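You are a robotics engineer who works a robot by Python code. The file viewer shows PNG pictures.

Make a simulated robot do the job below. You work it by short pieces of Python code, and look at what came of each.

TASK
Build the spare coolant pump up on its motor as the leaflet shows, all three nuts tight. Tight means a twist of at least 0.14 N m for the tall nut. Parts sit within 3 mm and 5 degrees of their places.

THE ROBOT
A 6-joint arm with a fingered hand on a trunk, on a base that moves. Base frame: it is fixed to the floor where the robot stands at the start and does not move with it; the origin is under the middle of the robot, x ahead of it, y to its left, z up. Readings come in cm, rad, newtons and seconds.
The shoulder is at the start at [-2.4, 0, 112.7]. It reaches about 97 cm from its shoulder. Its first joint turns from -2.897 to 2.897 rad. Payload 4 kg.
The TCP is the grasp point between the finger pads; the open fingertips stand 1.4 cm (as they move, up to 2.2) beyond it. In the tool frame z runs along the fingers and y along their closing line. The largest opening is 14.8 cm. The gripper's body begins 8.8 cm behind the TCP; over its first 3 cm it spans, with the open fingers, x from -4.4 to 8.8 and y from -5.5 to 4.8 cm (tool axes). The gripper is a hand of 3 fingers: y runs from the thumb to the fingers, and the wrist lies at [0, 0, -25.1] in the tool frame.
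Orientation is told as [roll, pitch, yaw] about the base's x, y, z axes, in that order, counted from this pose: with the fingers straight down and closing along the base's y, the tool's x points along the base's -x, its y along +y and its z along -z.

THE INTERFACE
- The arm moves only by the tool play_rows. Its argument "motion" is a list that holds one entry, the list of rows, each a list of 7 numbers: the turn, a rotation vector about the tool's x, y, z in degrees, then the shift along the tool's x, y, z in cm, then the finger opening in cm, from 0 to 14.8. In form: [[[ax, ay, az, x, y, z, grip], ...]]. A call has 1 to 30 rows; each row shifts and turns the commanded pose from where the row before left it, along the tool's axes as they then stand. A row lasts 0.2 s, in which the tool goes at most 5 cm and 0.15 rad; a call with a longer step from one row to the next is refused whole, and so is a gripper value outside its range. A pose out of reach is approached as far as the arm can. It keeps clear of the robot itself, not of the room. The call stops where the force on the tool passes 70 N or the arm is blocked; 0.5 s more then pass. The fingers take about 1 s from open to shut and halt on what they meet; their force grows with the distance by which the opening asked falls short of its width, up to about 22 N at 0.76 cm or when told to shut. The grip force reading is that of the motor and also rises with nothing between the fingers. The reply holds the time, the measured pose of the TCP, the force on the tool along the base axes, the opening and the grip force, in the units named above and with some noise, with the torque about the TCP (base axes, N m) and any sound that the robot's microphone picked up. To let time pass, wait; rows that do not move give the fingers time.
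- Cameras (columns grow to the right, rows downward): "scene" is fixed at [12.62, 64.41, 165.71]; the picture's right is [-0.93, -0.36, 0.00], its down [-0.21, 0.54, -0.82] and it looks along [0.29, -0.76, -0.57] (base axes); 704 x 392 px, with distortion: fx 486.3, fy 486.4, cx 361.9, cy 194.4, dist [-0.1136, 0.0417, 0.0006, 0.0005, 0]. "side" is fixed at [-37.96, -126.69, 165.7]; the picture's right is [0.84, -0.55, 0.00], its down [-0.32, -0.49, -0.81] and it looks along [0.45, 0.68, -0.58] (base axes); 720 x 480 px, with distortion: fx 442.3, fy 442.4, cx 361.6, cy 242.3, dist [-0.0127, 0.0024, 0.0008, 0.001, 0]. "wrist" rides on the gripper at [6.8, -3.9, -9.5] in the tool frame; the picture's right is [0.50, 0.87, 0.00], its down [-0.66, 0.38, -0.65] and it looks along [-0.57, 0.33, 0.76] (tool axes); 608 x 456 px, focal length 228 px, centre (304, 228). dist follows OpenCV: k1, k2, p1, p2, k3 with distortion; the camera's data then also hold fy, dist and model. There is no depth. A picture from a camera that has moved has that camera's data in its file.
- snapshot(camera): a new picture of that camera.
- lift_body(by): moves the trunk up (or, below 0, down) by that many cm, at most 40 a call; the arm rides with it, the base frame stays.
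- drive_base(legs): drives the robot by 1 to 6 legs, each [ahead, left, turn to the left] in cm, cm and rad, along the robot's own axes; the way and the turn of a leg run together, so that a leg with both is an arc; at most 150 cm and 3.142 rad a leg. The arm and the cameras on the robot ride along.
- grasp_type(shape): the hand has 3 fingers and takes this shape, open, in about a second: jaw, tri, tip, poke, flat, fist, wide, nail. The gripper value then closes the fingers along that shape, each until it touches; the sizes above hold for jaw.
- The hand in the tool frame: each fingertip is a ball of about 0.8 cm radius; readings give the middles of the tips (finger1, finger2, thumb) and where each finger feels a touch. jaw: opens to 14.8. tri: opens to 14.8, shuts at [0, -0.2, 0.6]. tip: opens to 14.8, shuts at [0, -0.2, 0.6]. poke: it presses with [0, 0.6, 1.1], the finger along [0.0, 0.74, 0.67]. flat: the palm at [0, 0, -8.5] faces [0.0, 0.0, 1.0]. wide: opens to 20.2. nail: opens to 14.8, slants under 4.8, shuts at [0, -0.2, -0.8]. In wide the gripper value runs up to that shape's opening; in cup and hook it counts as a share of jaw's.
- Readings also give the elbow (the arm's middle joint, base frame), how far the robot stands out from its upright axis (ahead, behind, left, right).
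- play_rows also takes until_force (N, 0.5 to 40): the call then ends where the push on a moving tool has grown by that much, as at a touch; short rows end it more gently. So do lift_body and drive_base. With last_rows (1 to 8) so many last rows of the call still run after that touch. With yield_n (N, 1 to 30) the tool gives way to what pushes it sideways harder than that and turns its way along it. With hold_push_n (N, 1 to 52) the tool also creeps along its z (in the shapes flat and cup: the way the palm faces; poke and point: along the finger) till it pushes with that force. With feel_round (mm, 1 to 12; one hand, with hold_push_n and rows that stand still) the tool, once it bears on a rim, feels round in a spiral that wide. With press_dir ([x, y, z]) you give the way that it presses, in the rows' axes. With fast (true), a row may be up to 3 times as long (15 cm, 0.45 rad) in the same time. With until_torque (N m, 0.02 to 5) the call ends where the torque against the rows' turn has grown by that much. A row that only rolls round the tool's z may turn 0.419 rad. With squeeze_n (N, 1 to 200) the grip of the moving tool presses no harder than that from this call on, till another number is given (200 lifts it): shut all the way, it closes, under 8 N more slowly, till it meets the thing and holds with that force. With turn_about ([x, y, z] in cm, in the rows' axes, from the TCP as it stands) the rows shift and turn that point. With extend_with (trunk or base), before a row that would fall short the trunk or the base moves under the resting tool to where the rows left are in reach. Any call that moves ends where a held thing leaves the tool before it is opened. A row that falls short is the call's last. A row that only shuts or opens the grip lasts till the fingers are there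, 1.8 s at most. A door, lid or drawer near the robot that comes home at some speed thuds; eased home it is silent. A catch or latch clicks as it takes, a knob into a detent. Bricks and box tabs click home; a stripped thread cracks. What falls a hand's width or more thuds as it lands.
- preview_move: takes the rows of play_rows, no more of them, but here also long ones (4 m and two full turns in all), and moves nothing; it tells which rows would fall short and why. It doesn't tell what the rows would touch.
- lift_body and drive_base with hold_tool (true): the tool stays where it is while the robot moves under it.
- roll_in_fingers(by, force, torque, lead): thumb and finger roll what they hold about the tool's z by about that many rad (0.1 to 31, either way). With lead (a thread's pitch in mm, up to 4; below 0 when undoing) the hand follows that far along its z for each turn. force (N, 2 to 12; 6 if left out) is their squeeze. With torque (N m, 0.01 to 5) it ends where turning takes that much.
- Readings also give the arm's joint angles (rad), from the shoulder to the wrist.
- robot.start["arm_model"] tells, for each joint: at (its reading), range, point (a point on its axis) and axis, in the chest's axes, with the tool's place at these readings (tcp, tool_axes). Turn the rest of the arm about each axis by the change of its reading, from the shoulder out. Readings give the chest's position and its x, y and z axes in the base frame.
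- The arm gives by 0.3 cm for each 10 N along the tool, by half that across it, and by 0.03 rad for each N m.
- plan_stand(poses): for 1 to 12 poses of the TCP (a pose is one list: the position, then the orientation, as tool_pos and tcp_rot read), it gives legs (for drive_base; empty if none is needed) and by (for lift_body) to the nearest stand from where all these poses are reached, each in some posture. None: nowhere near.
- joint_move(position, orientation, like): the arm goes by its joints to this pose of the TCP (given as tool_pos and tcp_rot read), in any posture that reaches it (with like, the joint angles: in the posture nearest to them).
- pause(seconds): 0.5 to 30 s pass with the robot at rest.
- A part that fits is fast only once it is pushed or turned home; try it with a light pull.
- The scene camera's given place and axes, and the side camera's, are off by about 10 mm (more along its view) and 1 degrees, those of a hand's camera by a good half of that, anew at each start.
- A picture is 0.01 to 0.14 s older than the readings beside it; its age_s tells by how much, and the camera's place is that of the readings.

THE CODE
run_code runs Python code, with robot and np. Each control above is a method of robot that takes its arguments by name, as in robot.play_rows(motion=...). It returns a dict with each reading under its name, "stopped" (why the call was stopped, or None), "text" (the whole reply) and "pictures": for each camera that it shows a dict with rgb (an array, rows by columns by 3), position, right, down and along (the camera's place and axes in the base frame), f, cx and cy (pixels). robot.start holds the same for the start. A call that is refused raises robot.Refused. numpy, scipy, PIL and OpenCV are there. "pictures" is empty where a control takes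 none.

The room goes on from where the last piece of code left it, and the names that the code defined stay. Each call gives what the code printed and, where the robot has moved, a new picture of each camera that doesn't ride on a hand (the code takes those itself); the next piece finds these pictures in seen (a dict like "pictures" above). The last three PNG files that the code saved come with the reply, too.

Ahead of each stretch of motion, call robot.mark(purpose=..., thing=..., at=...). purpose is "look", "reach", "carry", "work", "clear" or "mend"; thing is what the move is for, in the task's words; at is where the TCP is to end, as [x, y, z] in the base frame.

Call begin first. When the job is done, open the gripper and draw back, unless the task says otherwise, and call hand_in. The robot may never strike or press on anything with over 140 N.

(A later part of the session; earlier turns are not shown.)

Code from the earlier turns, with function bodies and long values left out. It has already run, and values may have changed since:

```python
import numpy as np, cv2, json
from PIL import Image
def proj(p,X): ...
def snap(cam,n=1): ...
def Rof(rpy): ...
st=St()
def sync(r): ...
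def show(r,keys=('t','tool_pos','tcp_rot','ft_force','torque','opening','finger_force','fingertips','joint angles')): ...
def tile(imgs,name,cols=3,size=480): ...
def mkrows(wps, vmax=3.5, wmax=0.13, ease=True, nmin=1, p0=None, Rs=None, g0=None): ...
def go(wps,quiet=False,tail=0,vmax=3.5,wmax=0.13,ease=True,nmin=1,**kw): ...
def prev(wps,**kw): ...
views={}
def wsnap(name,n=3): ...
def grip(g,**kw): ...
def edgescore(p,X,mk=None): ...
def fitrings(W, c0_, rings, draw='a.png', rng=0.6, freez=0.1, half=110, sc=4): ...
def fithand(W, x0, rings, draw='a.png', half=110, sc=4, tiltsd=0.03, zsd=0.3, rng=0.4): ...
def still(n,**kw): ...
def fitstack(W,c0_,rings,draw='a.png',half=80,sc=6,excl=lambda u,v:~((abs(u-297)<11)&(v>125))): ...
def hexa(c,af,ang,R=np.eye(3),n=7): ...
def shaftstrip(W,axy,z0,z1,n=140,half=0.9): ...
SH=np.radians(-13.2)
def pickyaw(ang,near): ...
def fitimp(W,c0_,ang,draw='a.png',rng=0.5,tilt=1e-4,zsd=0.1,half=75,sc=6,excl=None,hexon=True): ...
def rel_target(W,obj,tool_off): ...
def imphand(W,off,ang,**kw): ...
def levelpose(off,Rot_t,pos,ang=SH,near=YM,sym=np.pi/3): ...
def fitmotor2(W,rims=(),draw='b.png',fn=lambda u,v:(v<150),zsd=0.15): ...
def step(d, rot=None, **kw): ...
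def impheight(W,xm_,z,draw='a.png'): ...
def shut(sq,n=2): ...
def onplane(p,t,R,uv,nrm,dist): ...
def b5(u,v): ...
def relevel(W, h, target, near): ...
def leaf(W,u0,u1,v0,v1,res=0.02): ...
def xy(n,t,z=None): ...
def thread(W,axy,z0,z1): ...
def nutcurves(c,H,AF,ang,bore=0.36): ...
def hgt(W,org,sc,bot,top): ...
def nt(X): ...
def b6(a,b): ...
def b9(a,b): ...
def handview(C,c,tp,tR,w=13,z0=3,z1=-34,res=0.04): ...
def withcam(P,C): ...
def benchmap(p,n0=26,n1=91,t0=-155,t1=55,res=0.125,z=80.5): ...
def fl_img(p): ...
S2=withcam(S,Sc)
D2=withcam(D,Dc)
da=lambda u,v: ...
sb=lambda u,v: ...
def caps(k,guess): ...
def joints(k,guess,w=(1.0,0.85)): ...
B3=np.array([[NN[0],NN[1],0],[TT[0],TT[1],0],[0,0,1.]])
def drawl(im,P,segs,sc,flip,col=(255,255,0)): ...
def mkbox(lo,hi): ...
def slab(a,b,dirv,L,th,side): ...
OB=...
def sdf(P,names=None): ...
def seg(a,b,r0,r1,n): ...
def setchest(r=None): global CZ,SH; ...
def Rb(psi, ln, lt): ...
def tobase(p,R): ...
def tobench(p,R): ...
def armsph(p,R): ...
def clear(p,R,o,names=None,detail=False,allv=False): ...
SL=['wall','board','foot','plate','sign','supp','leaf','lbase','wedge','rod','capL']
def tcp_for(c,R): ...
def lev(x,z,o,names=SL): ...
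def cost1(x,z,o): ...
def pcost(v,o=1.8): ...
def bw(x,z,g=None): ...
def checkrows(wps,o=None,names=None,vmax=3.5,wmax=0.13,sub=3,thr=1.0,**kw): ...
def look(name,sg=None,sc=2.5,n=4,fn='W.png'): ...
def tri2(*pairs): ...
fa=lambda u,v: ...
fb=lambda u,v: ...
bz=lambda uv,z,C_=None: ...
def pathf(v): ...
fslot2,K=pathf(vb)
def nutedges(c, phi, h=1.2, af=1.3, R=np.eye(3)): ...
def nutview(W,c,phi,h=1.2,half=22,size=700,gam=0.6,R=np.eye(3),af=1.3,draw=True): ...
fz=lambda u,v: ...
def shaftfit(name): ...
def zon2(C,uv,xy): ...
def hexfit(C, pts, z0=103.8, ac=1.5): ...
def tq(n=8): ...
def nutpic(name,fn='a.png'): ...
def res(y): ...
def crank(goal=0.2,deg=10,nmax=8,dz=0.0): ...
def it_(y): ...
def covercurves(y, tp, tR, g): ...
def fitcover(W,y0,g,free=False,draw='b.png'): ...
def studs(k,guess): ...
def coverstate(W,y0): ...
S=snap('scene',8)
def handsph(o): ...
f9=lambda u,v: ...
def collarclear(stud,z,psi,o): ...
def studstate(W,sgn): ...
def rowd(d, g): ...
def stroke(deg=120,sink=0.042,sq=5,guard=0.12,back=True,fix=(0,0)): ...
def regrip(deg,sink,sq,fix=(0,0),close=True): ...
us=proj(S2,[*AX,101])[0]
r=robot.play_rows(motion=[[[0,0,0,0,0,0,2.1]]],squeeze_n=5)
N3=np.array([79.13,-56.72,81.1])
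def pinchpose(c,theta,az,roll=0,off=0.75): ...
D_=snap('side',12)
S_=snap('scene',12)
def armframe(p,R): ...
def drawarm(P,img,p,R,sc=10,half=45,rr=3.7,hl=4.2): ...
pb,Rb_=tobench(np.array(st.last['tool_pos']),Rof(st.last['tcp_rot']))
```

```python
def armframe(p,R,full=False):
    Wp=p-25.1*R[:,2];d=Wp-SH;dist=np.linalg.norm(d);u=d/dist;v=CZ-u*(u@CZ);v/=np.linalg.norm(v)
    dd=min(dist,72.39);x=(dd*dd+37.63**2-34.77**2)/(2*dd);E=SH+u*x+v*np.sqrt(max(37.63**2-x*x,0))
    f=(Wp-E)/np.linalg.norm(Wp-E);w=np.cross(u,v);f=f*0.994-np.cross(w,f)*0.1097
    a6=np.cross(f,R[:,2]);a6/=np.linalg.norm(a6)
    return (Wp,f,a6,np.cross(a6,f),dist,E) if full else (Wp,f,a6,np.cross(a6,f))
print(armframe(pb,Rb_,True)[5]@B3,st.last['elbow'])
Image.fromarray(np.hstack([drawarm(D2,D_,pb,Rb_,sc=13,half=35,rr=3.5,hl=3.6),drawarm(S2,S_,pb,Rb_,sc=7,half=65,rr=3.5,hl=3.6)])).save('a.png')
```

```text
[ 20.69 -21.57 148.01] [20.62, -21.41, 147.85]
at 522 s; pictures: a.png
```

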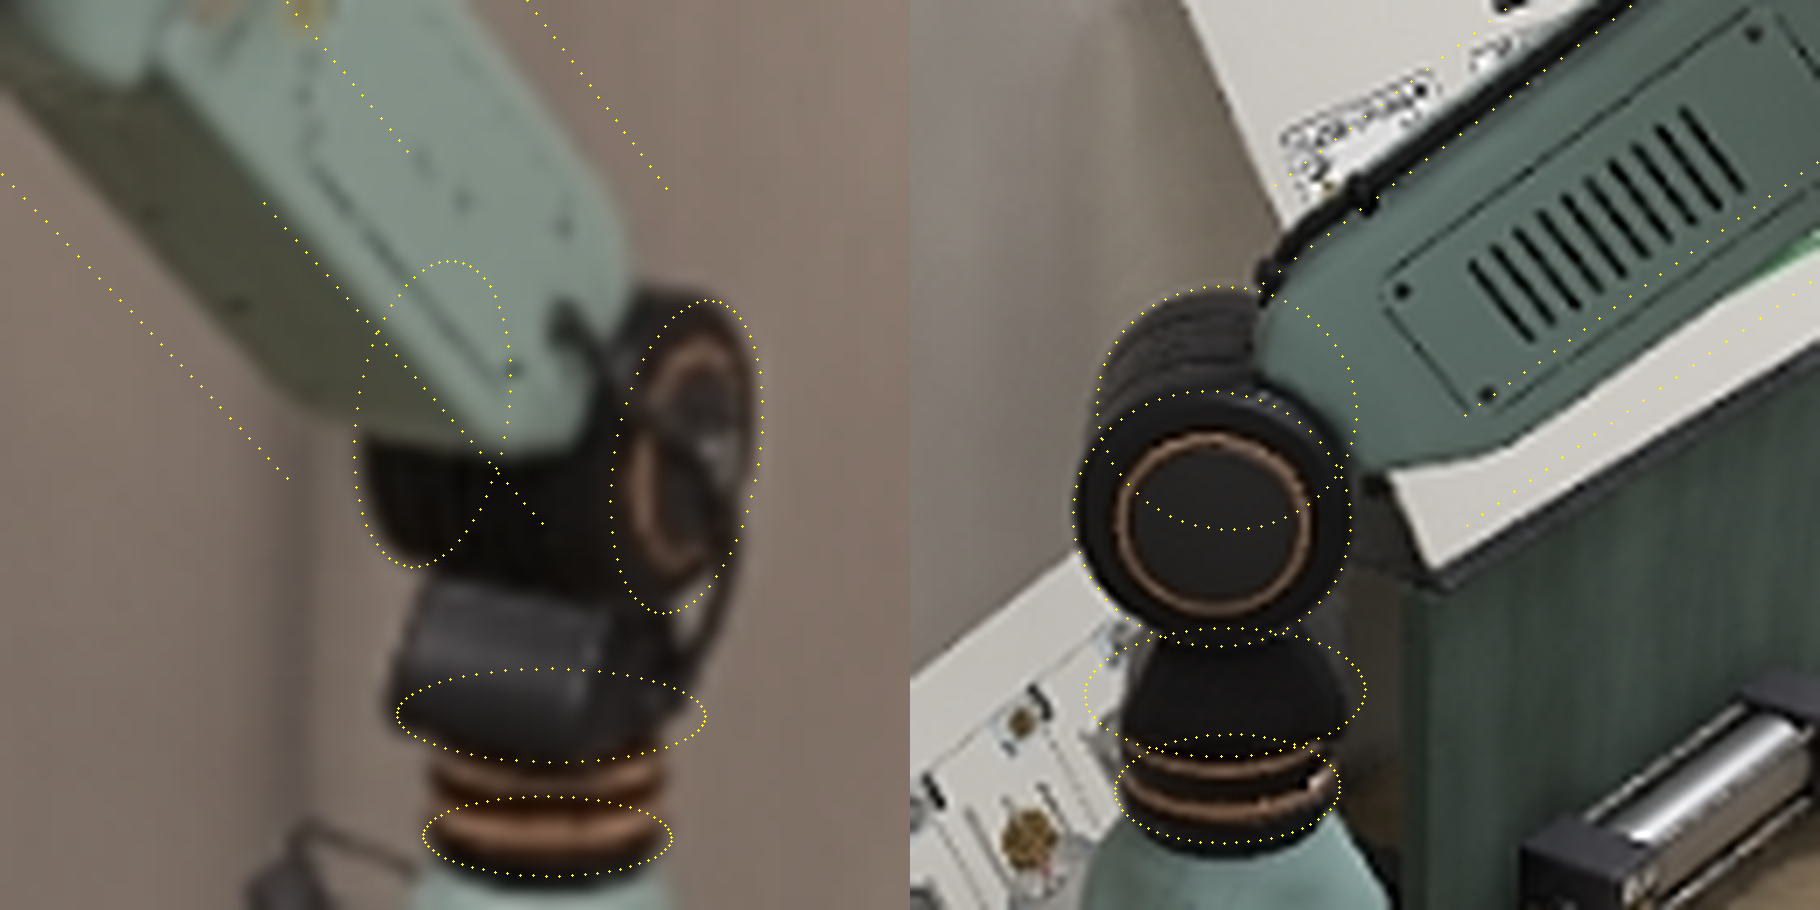

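```python
_ph=np.radians(np.arange(0,360,15))
def armsph(p,R):
    Wp,f,a6,b,dist,E=armframe(p,R,True)
    ring=np.outer(np.cos(_ph),f)+np.outer(np.sin(_ph),b)
    H=np.vstack([np.c_[Wp+ring*3.0+a6*s,np.full(len(_ph),.55)] for s in (-3.1,3.1)]+[np.c_[Wp+ring[::2]*2.3+a6*s,np.full(12,1.25)] for s in (-2.3,-1.1,1.1,2.3)]+[np.array([[*Wp,3.55]]),np.array([[*(Wp+a6*s),1.6] for s in (-2.1,2.1)])])
    ss=np.arange(5,20,1.0)
    F=np.vstack([np.c_[Wp-np.outer(ss,f)+a6*i*1.8+b*j*2.6,np.full(len(ss),1.05)] for i in (-1,1) for j in (-1,1)]+[np.c_[Wp-np.outer(ss,f)+b*j*0.8,np.full(len(ss),2.85)] for j in (-1,1)])
    return np.vstack([H,F]),['hous']*len(H)+['fore']*len(F),dist,E
S3=['wall','board','foot','plate','sign','leaf','lbase','bench']
def P6(x): return np.array(x[:3]),Rb(*x[3:])
def pinch6(c,theta,az,off=0.75):
    p,R=pinchpose(c,theta,az,off=off);return np.array([*p,az,theta*np.cos(np.radians(az)),theta*np.sin(np.radians(az))])
print(np.abs(P6(pinch6(N3,46,93))[1]-pinchpose(N3,46,93)[1]).max())
for dz,dt,dn in ((0,0,0),(0,-0.2,0.15),(0.15,-0.2,0.15)):
    out=[]
    for theta in np.arange(38,58,1):
        for az in range(78,100,2):
            p,R=pinchpose(N3+[dn,dt,dz],theta,az);dd,dist=clear(p,R,1.6,S3[:-1],allv=True);nf=51
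            out.append((round(float(min(dd[:nf].min()+0.7,dd[nf:].min())-max(0,dist-71.5)),2),int(theta),az,round(float(dist),1)))
    out.sort(reverse=True);p,R=pinchpose(N3+[dn,dt,dz],*out[0][1:3]);print(dn,dt,dz,out[:3],clear(p,R,1.6,S3,detail=1.1))
```

```text
0.0030851524554156295
0 0 0 [(0.31, 46, 92, 69.3), (0.27, 46, 90, 69.9), (0.27, 46, 88, 70.5)] ([(-0.39, 'foot', 'f270'), (-0.29, 'foot', 'f30'), (-0.11, 'board', 'f270'), (0.26, 'bench', 'f270'), (0.26, 'bench', 'f30'), (0.37, 'board', 'palm'), (0.5, 'plate', 'hous'), (0.87, 'leaf', 'hous'), (0.9, 'board', 'fore'), (1.04, 'board', 'neck'), (1.09, 'plate', 'fore')], np.float64(69.3))
0.15 -0.2 0 [(0.34, 46, 92, 69.5), (0.33, 47, 92, 69.5), (0.33, 46, 90, 70.1)] ([(-0.29, 'foot', 'f270'), (-0.26, 'foot', 'f30'), (0.04, 'board', 'f270'), (0.26, 'bench', 'f270'), (0.26, 'bench', 'f30'), (0.34, 'plate', 'hous'), (0.52, 'board', 'palm'), (0.71, 'board', 'fore'), (0.91, 'plate', 'fore'), (1.07, 'leaf', 'hous')], np.float64(69.5))
0.15 -0.2 0.15 [(0.45, 47, 92, 69.5), (0.42, 46, 86, 71.3), (0.39, 47, 90, 70.1)] ([(-0.25, 'foot', 'f270'), (-0.2, 'foot', 'f30'), (0.04, 'board', 'f270'), (0.41, 'bench', 'f270'), (0.41, 'bench', 'f30'), (0.51, 'board', 'palm'), (0.67, 'plate', 'hous'), (0.76, 'leaf', 'hous'), (1.0, 'board', 'fore')], np.float64(69.5))
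at 522 s; pictures: none, as the robot has not moved
```

```python
import inspect
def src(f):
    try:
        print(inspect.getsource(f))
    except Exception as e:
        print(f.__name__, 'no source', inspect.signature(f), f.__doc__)
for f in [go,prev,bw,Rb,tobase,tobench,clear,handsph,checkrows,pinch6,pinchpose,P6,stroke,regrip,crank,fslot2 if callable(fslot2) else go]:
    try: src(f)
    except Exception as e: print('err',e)
print(list(OB.keys()) if isinstance(OB,dict) else type(OB))
print(S3, SL)
print(st)
```

```text
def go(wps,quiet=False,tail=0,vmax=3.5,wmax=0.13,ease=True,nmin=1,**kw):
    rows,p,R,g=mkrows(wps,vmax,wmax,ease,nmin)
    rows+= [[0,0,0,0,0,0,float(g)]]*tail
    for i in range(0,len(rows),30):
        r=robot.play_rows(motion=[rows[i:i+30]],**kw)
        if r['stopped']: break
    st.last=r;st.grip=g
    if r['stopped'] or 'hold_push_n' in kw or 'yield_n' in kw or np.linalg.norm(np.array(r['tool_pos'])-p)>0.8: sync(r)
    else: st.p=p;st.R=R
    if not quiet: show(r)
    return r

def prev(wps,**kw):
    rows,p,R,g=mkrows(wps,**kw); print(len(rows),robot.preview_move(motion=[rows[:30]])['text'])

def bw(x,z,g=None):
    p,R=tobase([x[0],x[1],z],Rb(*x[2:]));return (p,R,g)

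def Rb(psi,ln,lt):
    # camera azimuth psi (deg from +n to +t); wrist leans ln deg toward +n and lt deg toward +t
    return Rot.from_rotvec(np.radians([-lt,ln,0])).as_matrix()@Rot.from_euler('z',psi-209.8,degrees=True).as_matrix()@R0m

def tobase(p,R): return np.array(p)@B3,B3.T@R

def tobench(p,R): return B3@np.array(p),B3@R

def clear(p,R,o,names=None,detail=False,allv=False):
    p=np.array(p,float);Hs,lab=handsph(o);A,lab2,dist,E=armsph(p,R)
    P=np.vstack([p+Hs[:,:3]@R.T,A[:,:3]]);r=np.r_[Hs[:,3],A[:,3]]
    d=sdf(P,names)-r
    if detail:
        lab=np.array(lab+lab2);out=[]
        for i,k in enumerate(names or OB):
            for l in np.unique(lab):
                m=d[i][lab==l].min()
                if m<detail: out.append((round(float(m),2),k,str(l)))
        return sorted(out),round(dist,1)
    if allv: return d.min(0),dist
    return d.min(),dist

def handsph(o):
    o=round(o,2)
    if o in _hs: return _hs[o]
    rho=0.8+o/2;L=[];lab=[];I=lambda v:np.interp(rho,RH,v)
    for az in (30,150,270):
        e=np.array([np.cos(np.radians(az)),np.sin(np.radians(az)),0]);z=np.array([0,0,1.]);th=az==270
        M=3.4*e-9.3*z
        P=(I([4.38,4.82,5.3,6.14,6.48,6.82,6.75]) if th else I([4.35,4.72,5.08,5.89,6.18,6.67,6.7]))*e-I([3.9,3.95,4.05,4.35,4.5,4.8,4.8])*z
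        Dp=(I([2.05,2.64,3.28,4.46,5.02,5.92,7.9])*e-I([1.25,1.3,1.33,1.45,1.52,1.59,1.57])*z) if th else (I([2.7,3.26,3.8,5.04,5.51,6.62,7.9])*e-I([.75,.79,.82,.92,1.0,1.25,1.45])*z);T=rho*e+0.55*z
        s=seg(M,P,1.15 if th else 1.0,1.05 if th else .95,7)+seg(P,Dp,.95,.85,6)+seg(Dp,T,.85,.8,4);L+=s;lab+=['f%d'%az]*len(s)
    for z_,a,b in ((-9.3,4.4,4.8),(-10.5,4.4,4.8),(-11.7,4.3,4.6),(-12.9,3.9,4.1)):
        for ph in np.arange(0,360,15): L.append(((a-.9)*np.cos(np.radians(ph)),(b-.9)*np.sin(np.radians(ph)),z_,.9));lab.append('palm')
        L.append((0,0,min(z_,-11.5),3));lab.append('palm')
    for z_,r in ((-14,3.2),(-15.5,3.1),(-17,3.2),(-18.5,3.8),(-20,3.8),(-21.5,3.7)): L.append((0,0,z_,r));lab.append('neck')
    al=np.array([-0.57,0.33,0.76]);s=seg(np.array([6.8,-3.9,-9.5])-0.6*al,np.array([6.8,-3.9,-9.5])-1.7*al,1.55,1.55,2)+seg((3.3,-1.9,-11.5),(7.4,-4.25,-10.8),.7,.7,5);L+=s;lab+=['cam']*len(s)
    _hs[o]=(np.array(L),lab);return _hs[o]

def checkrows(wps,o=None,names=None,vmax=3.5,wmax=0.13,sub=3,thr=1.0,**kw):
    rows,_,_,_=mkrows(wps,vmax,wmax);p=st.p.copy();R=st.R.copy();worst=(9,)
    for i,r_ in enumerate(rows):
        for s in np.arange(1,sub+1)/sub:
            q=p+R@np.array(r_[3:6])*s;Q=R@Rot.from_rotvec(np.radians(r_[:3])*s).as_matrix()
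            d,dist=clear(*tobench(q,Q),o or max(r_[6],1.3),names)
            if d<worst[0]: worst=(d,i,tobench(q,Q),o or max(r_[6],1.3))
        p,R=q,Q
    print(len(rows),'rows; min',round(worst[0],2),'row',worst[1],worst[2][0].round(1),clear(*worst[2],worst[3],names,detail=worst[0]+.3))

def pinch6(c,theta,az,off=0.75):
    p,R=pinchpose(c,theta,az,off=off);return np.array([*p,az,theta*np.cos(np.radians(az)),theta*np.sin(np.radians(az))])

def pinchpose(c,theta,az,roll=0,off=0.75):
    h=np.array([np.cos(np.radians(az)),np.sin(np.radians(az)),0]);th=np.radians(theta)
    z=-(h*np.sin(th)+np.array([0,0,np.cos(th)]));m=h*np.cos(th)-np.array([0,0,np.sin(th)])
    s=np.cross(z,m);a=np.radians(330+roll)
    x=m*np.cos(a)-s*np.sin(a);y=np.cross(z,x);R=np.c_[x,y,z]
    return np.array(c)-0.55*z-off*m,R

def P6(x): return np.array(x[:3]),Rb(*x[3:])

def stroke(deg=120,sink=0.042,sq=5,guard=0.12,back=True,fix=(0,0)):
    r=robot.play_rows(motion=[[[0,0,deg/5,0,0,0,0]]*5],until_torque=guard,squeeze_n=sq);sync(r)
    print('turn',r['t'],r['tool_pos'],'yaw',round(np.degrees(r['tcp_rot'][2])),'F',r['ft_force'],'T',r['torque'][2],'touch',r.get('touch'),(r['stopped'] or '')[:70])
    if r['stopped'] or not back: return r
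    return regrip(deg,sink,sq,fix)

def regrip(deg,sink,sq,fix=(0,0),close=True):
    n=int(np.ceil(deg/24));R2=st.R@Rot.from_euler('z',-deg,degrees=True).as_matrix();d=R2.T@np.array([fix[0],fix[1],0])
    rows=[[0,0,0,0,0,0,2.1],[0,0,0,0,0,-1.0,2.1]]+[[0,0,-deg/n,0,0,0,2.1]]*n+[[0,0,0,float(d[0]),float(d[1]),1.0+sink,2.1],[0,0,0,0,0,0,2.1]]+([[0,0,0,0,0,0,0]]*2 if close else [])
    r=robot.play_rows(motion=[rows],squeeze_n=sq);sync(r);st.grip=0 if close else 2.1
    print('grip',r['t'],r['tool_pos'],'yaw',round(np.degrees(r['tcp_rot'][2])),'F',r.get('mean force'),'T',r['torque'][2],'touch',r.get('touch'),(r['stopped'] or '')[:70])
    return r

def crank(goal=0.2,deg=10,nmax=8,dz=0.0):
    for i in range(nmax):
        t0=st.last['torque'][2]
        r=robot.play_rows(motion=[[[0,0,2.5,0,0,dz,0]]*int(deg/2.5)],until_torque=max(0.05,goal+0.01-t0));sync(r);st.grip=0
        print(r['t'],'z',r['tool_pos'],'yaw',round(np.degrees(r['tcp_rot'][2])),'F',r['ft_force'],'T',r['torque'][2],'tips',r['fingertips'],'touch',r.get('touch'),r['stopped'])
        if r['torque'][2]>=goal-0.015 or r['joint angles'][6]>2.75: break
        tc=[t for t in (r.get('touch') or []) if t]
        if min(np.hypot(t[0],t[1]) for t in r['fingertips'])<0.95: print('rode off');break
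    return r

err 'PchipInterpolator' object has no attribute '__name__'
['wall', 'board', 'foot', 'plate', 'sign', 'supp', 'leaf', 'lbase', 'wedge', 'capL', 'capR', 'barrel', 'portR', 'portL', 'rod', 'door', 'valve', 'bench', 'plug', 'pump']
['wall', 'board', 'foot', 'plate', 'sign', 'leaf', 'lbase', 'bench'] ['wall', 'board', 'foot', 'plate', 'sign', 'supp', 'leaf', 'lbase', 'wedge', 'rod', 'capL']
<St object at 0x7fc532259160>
at 522 s; pictures: none, as the robot has not moved
```

```python
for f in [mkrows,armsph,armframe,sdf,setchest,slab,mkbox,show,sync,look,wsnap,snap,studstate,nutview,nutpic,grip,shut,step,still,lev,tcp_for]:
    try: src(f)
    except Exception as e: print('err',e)
for k,v in OB.items(): print(k,v)
for z in [104,100,96,92,88,85,81.6]: print(z,fslot2(-z).round(1))
```

```text
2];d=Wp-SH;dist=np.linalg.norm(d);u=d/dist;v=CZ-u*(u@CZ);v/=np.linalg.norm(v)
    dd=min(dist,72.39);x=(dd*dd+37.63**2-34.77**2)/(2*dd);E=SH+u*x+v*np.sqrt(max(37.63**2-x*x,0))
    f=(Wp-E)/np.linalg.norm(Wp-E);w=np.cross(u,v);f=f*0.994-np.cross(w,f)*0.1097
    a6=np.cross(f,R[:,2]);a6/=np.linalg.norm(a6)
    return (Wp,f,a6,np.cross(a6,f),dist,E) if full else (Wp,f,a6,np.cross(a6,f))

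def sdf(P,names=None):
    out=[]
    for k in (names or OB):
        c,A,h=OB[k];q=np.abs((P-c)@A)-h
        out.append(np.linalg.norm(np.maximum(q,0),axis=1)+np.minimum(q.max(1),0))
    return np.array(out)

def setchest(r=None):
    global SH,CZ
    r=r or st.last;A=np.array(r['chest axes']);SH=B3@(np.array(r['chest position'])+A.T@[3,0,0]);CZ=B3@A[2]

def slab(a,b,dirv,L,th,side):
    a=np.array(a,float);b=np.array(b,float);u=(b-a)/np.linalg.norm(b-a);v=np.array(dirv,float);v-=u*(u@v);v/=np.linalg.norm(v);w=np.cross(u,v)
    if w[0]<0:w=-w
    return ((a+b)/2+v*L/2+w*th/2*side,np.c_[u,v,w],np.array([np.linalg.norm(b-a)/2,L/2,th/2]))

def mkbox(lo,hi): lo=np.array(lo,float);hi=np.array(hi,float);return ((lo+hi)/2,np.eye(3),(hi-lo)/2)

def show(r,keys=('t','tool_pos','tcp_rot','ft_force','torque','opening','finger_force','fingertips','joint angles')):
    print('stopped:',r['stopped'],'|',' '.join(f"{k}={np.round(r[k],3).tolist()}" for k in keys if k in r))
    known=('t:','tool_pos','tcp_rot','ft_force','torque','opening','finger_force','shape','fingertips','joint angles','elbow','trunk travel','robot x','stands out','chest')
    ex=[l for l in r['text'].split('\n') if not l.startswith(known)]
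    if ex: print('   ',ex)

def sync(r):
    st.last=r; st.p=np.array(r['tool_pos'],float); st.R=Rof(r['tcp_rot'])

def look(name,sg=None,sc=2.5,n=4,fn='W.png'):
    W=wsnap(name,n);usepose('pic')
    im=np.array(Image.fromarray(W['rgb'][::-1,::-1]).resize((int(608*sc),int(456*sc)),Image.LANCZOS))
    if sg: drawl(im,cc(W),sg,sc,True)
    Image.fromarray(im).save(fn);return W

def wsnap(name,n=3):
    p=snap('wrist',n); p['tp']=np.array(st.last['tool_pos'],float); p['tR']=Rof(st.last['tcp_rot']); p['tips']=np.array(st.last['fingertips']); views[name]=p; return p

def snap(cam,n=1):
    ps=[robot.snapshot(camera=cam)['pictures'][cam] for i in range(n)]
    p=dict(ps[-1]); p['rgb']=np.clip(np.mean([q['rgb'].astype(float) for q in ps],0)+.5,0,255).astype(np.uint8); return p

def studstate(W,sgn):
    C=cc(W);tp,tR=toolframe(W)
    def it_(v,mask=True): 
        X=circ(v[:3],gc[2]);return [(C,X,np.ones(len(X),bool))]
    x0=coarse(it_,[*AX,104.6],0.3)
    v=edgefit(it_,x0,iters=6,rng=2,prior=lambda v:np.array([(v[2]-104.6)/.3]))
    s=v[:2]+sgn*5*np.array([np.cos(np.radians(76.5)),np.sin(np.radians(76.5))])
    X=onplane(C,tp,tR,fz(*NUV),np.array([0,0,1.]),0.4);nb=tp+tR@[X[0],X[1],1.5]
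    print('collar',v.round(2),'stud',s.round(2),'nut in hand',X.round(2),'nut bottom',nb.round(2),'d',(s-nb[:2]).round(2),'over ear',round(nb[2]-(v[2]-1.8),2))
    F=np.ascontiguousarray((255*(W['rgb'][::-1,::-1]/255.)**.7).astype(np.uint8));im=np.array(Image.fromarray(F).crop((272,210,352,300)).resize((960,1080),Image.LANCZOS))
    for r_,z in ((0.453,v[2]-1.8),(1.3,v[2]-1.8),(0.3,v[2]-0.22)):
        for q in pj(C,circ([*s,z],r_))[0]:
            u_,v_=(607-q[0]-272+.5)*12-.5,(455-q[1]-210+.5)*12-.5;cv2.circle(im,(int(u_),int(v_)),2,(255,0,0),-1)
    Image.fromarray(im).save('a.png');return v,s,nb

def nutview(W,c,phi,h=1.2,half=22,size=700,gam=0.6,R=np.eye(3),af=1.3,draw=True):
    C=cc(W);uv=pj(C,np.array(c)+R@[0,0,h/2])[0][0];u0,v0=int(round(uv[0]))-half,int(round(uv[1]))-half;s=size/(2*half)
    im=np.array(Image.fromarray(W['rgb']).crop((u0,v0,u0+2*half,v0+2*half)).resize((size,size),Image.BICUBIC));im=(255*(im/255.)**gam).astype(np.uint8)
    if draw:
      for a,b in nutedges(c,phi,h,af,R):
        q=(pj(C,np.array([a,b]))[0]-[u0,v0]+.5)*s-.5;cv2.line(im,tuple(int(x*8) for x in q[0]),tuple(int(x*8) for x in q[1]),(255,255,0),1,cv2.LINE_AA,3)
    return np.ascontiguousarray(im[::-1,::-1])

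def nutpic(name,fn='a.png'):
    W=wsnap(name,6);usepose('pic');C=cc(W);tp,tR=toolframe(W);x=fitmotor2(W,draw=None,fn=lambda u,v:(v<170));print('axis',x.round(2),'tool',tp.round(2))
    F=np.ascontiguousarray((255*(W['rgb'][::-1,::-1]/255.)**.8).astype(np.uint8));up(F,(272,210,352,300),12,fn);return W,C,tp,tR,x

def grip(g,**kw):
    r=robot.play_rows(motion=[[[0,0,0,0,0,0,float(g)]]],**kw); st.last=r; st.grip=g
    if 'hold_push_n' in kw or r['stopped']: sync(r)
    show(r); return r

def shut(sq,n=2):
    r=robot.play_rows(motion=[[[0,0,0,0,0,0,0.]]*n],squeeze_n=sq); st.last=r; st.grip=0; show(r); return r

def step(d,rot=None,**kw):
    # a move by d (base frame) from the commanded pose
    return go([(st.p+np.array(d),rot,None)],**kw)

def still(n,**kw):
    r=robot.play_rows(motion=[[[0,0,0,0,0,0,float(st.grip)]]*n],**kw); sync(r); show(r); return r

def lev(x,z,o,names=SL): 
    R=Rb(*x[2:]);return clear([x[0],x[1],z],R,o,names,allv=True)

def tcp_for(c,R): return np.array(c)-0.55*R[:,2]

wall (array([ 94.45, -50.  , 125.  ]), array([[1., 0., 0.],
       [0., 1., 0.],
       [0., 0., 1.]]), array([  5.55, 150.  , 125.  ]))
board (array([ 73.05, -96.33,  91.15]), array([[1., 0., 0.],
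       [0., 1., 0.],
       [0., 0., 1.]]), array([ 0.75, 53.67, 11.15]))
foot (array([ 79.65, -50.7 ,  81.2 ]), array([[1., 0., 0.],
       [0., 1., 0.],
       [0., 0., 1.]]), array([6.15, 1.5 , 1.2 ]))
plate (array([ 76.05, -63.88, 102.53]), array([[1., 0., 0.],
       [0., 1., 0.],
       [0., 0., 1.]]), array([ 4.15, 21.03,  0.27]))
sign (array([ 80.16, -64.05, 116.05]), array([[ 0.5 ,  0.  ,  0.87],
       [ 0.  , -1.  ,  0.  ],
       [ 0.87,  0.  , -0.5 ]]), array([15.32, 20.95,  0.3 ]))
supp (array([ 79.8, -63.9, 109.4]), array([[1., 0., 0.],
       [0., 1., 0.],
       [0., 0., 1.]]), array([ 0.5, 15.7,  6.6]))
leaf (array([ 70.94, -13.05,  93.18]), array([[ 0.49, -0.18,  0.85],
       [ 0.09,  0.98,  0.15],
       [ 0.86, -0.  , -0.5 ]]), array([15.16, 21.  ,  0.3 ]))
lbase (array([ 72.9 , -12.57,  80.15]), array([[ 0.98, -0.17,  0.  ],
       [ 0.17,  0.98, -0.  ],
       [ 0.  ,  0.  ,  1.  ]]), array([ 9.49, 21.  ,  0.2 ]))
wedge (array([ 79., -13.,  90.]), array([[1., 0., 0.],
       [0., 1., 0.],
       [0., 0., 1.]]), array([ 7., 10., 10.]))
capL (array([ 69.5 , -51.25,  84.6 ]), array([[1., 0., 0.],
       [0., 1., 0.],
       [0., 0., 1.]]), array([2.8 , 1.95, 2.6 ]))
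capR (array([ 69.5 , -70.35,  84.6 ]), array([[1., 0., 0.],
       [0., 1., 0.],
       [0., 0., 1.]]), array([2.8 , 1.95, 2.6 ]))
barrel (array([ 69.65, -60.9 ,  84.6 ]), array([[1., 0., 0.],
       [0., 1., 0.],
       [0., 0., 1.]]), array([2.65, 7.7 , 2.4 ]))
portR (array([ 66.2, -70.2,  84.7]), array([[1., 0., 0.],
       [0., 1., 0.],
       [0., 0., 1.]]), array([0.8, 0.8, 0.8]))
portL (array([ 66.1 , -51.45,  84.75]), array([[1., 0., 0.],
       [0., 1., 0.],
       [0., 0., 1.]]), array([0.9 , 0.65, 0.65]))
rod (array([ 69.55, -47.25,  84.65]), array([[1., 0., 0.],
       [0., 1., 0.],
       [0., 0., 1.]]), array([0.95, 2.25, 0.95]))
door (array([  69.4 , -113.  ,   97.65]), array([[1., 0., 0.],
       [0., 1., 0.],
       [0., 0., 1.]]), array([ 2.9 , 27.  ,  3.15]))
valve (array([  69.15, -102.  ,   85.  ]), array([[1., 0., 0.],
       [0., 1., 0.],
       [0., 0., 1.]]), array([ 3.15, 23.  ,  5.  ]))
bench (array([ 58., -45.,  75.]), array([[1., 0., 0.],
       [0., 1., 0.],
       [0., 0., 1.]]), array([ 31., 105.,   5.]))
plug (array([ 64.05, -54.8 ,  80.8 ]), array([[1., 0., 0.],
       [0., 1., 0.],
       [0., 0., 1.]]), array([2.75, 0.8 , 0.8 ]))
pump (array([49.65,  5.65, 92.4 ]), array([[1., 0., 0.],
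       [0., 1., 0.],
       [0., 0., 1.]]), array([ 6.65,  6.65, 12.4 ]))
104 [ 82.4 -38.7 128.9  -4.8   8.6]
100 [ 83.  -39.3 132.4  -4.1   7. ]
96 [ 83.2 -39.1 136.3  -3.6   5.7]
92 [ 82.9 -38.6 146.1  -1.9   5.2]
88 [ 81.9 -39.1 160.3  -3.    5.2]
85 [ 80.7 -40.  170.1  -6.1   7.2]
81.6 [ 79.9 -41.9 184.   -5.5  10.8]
at 522 s; pictures: none, as the robot has not moved
```

```python
a=snap('scene',3);b=snap('side',3)
Image.fromarray(a['rgb']).resize((1408,784),Image.LANCZOS).save('a.png')
Image.fromarray(b['rgb']).resize((1440,960),Image.LANCZOS).save('b.png')
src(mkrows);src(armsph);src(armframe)
for k,v in views.items():
    try:
        p,R=tobench(v['tp'],v['tR'])
        if p[0]>70: print(k,p.round(1))
    except Exception as e: pass
```

```text
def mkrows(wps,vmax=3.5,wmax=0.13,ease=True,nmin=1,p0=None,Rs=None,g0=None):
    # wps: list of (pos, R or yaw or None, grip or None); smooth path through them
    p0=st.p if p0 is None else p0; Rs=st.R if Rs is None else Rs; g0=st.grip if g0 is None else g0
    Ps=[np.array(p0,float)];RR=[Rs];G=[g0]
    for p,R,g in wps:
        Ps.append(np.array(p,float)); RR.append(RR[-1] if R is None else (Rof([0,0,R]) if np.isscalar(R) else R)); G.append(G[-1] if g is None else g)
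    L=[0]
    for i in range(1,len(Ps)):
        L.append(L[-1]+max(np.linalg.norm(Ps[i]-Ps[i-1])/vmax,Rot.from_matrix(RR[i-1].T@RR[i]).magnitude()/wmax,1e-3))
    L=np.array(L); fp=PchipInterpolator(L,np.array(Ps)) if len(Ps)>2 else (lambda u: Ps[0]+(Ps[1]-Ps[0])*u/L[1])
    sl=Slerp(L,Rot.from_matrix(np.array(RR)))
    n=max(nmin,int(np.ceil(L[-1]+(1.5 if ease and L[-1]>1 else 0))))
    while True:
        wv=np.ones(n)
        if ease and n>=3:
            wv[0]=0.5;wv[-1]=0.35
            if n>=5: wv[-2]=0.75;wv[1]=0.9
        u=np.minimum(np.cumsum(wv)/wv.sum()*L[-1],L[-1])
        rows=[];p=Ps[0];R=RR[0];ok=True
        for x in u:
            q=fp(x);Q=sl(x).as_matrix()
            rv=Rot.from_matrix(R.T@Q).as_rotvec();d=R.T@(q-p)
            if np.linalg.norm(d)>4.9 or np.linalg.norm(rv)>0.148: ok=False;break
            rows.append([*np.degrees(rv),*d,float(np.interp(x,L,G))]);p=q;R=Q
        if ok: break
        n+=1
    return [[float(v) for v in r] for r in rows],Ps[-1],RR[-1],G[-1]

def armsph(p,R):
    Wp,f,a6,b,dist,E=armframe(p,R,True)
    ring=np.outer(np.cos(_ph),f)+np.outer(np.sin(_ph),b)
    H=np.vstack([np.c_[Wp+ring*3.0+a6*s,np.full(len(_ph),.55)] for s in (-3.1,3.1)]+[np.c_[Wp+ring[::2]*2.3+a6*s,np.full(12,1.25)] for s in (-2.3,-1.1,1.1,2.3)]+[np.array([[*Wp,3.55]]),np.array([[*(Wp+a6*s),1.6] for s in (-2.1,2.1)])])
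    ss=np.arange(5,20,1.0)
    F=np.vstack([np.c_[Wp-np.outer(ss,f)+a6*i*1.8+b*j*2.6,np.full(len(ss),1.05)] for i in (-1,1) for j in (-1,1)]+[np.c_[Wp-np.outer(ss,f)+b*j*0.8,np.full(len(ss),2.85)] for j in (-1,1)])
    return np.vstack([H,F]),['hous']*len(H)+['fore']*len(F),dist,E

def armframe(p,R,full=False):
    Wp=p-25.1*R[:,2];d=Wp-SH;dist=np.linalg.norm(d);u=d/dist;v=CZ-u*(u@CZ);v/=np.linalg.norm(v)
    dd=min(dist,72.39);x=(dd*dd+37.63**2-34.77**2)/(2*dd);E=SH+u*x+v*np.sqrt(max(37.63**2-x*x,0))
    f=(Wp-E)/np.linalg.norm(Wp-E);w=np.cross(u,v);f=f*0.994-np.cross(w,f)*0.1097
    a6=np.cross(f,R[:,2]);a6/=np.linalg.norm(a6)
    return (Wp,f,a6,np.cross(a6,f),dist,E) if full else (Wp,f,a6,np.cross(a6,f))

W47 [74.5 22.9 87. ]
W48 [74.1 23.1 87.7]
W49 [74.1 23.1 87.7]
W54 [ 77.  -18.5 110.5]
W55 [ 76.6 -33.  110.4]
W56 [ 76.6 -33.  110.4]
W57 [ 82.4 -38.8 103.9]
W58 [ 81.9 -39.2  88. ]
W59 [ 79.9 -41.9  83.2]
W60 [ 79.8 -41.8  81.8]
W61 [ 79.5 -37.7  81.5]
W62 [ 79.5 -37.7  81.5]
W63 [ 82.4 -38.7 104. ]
at 522 s; pictures: a.png, b.png
```

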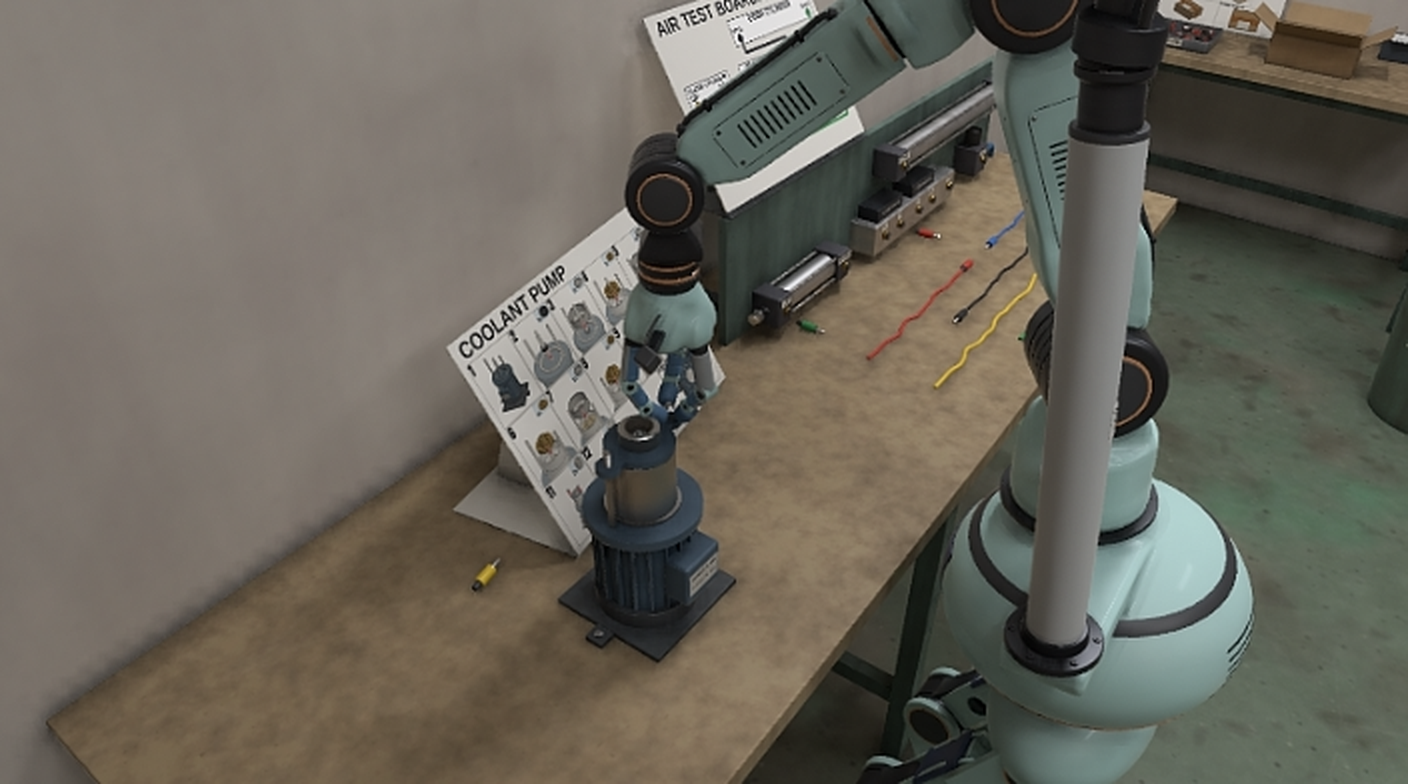

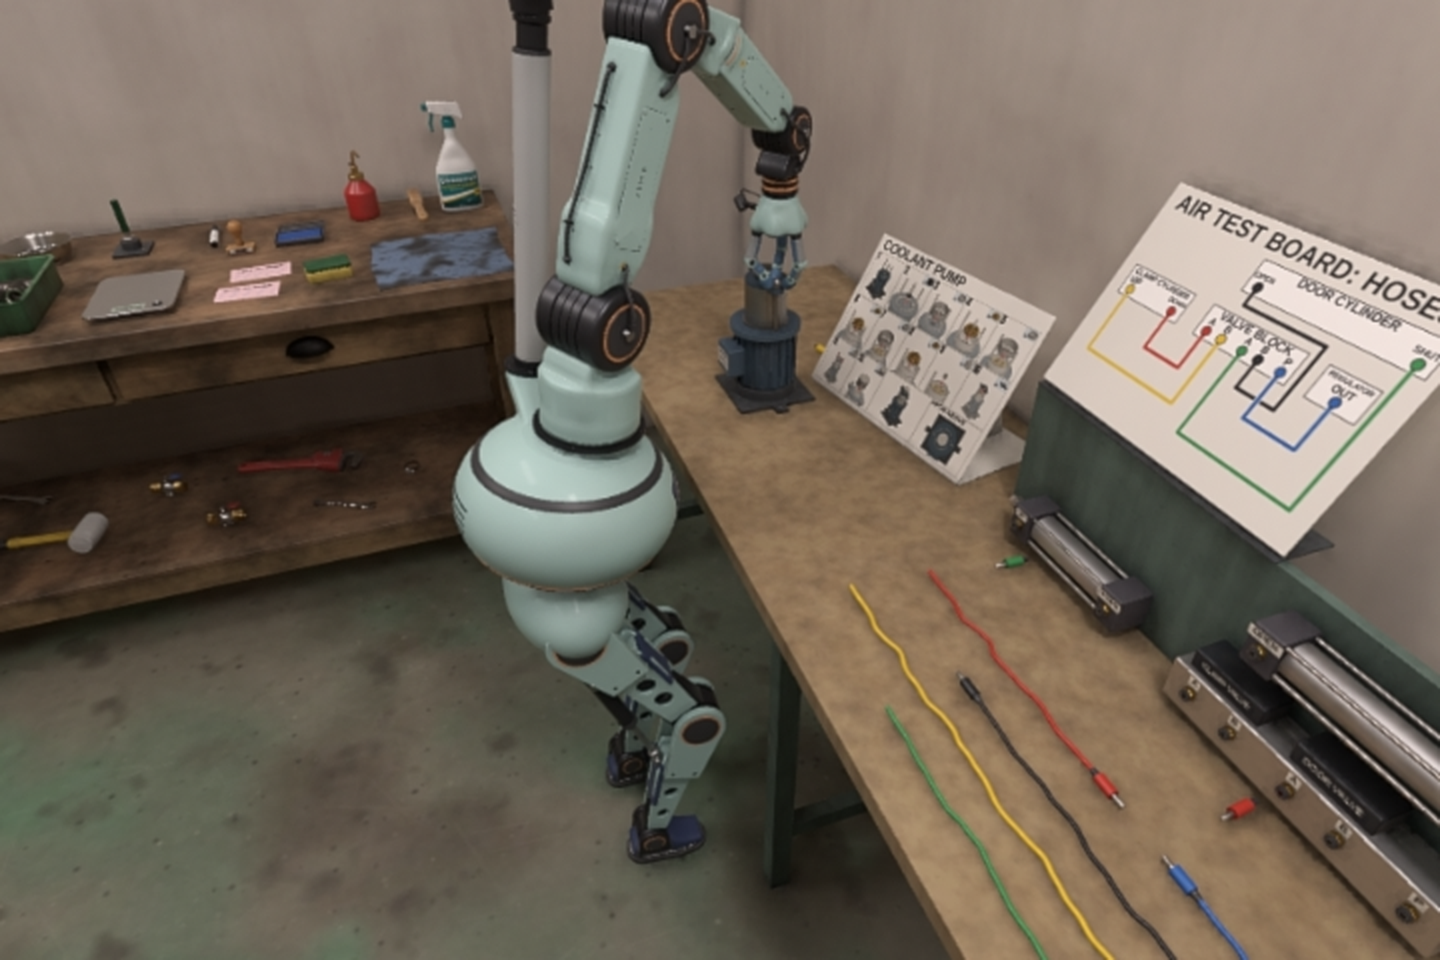

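```python
def rv(name,fn,sc=2.3,gam=.6):
    W=views[name];im=(255*(W['rgb'][::-1,::-1]/255.)**gam).astype(np.uint8)
    Image.fromarray(im).resize((int(608*sc),int(456*sc)),Image.LANCZOS).save(fn)
rv('W57','a.png');rv('W58','b.png');rv('W63','c.png')
print(list(views.keys())[50:])
```

```text
['W49', 'W50', 'W51', 'W52', 'W53', 'W54', 'W55', 'W56', 'W57', 'W58', 'W59', 'W60', 'W61', 'W62', 'W63', 'W64', 'W65', 'W66', 'W67', 'W68', 'W69', 'W70', 'W71', 'W72', 'W73', 'W74', 'W75', 'W76', 'W77', 'W78', 'W79', 'W80', 'W81', 'W82', 'W83', 'W84', 'W85', 'W86', 'W87', 'W88', 'W89', 'W90', 'W91', 'W92', 'W93', 'W94', 'W95', 'W96', 'W97', 'W98', 'W99', 'W100']
at 522 s; pictures: a.png, b.png, c.png
```

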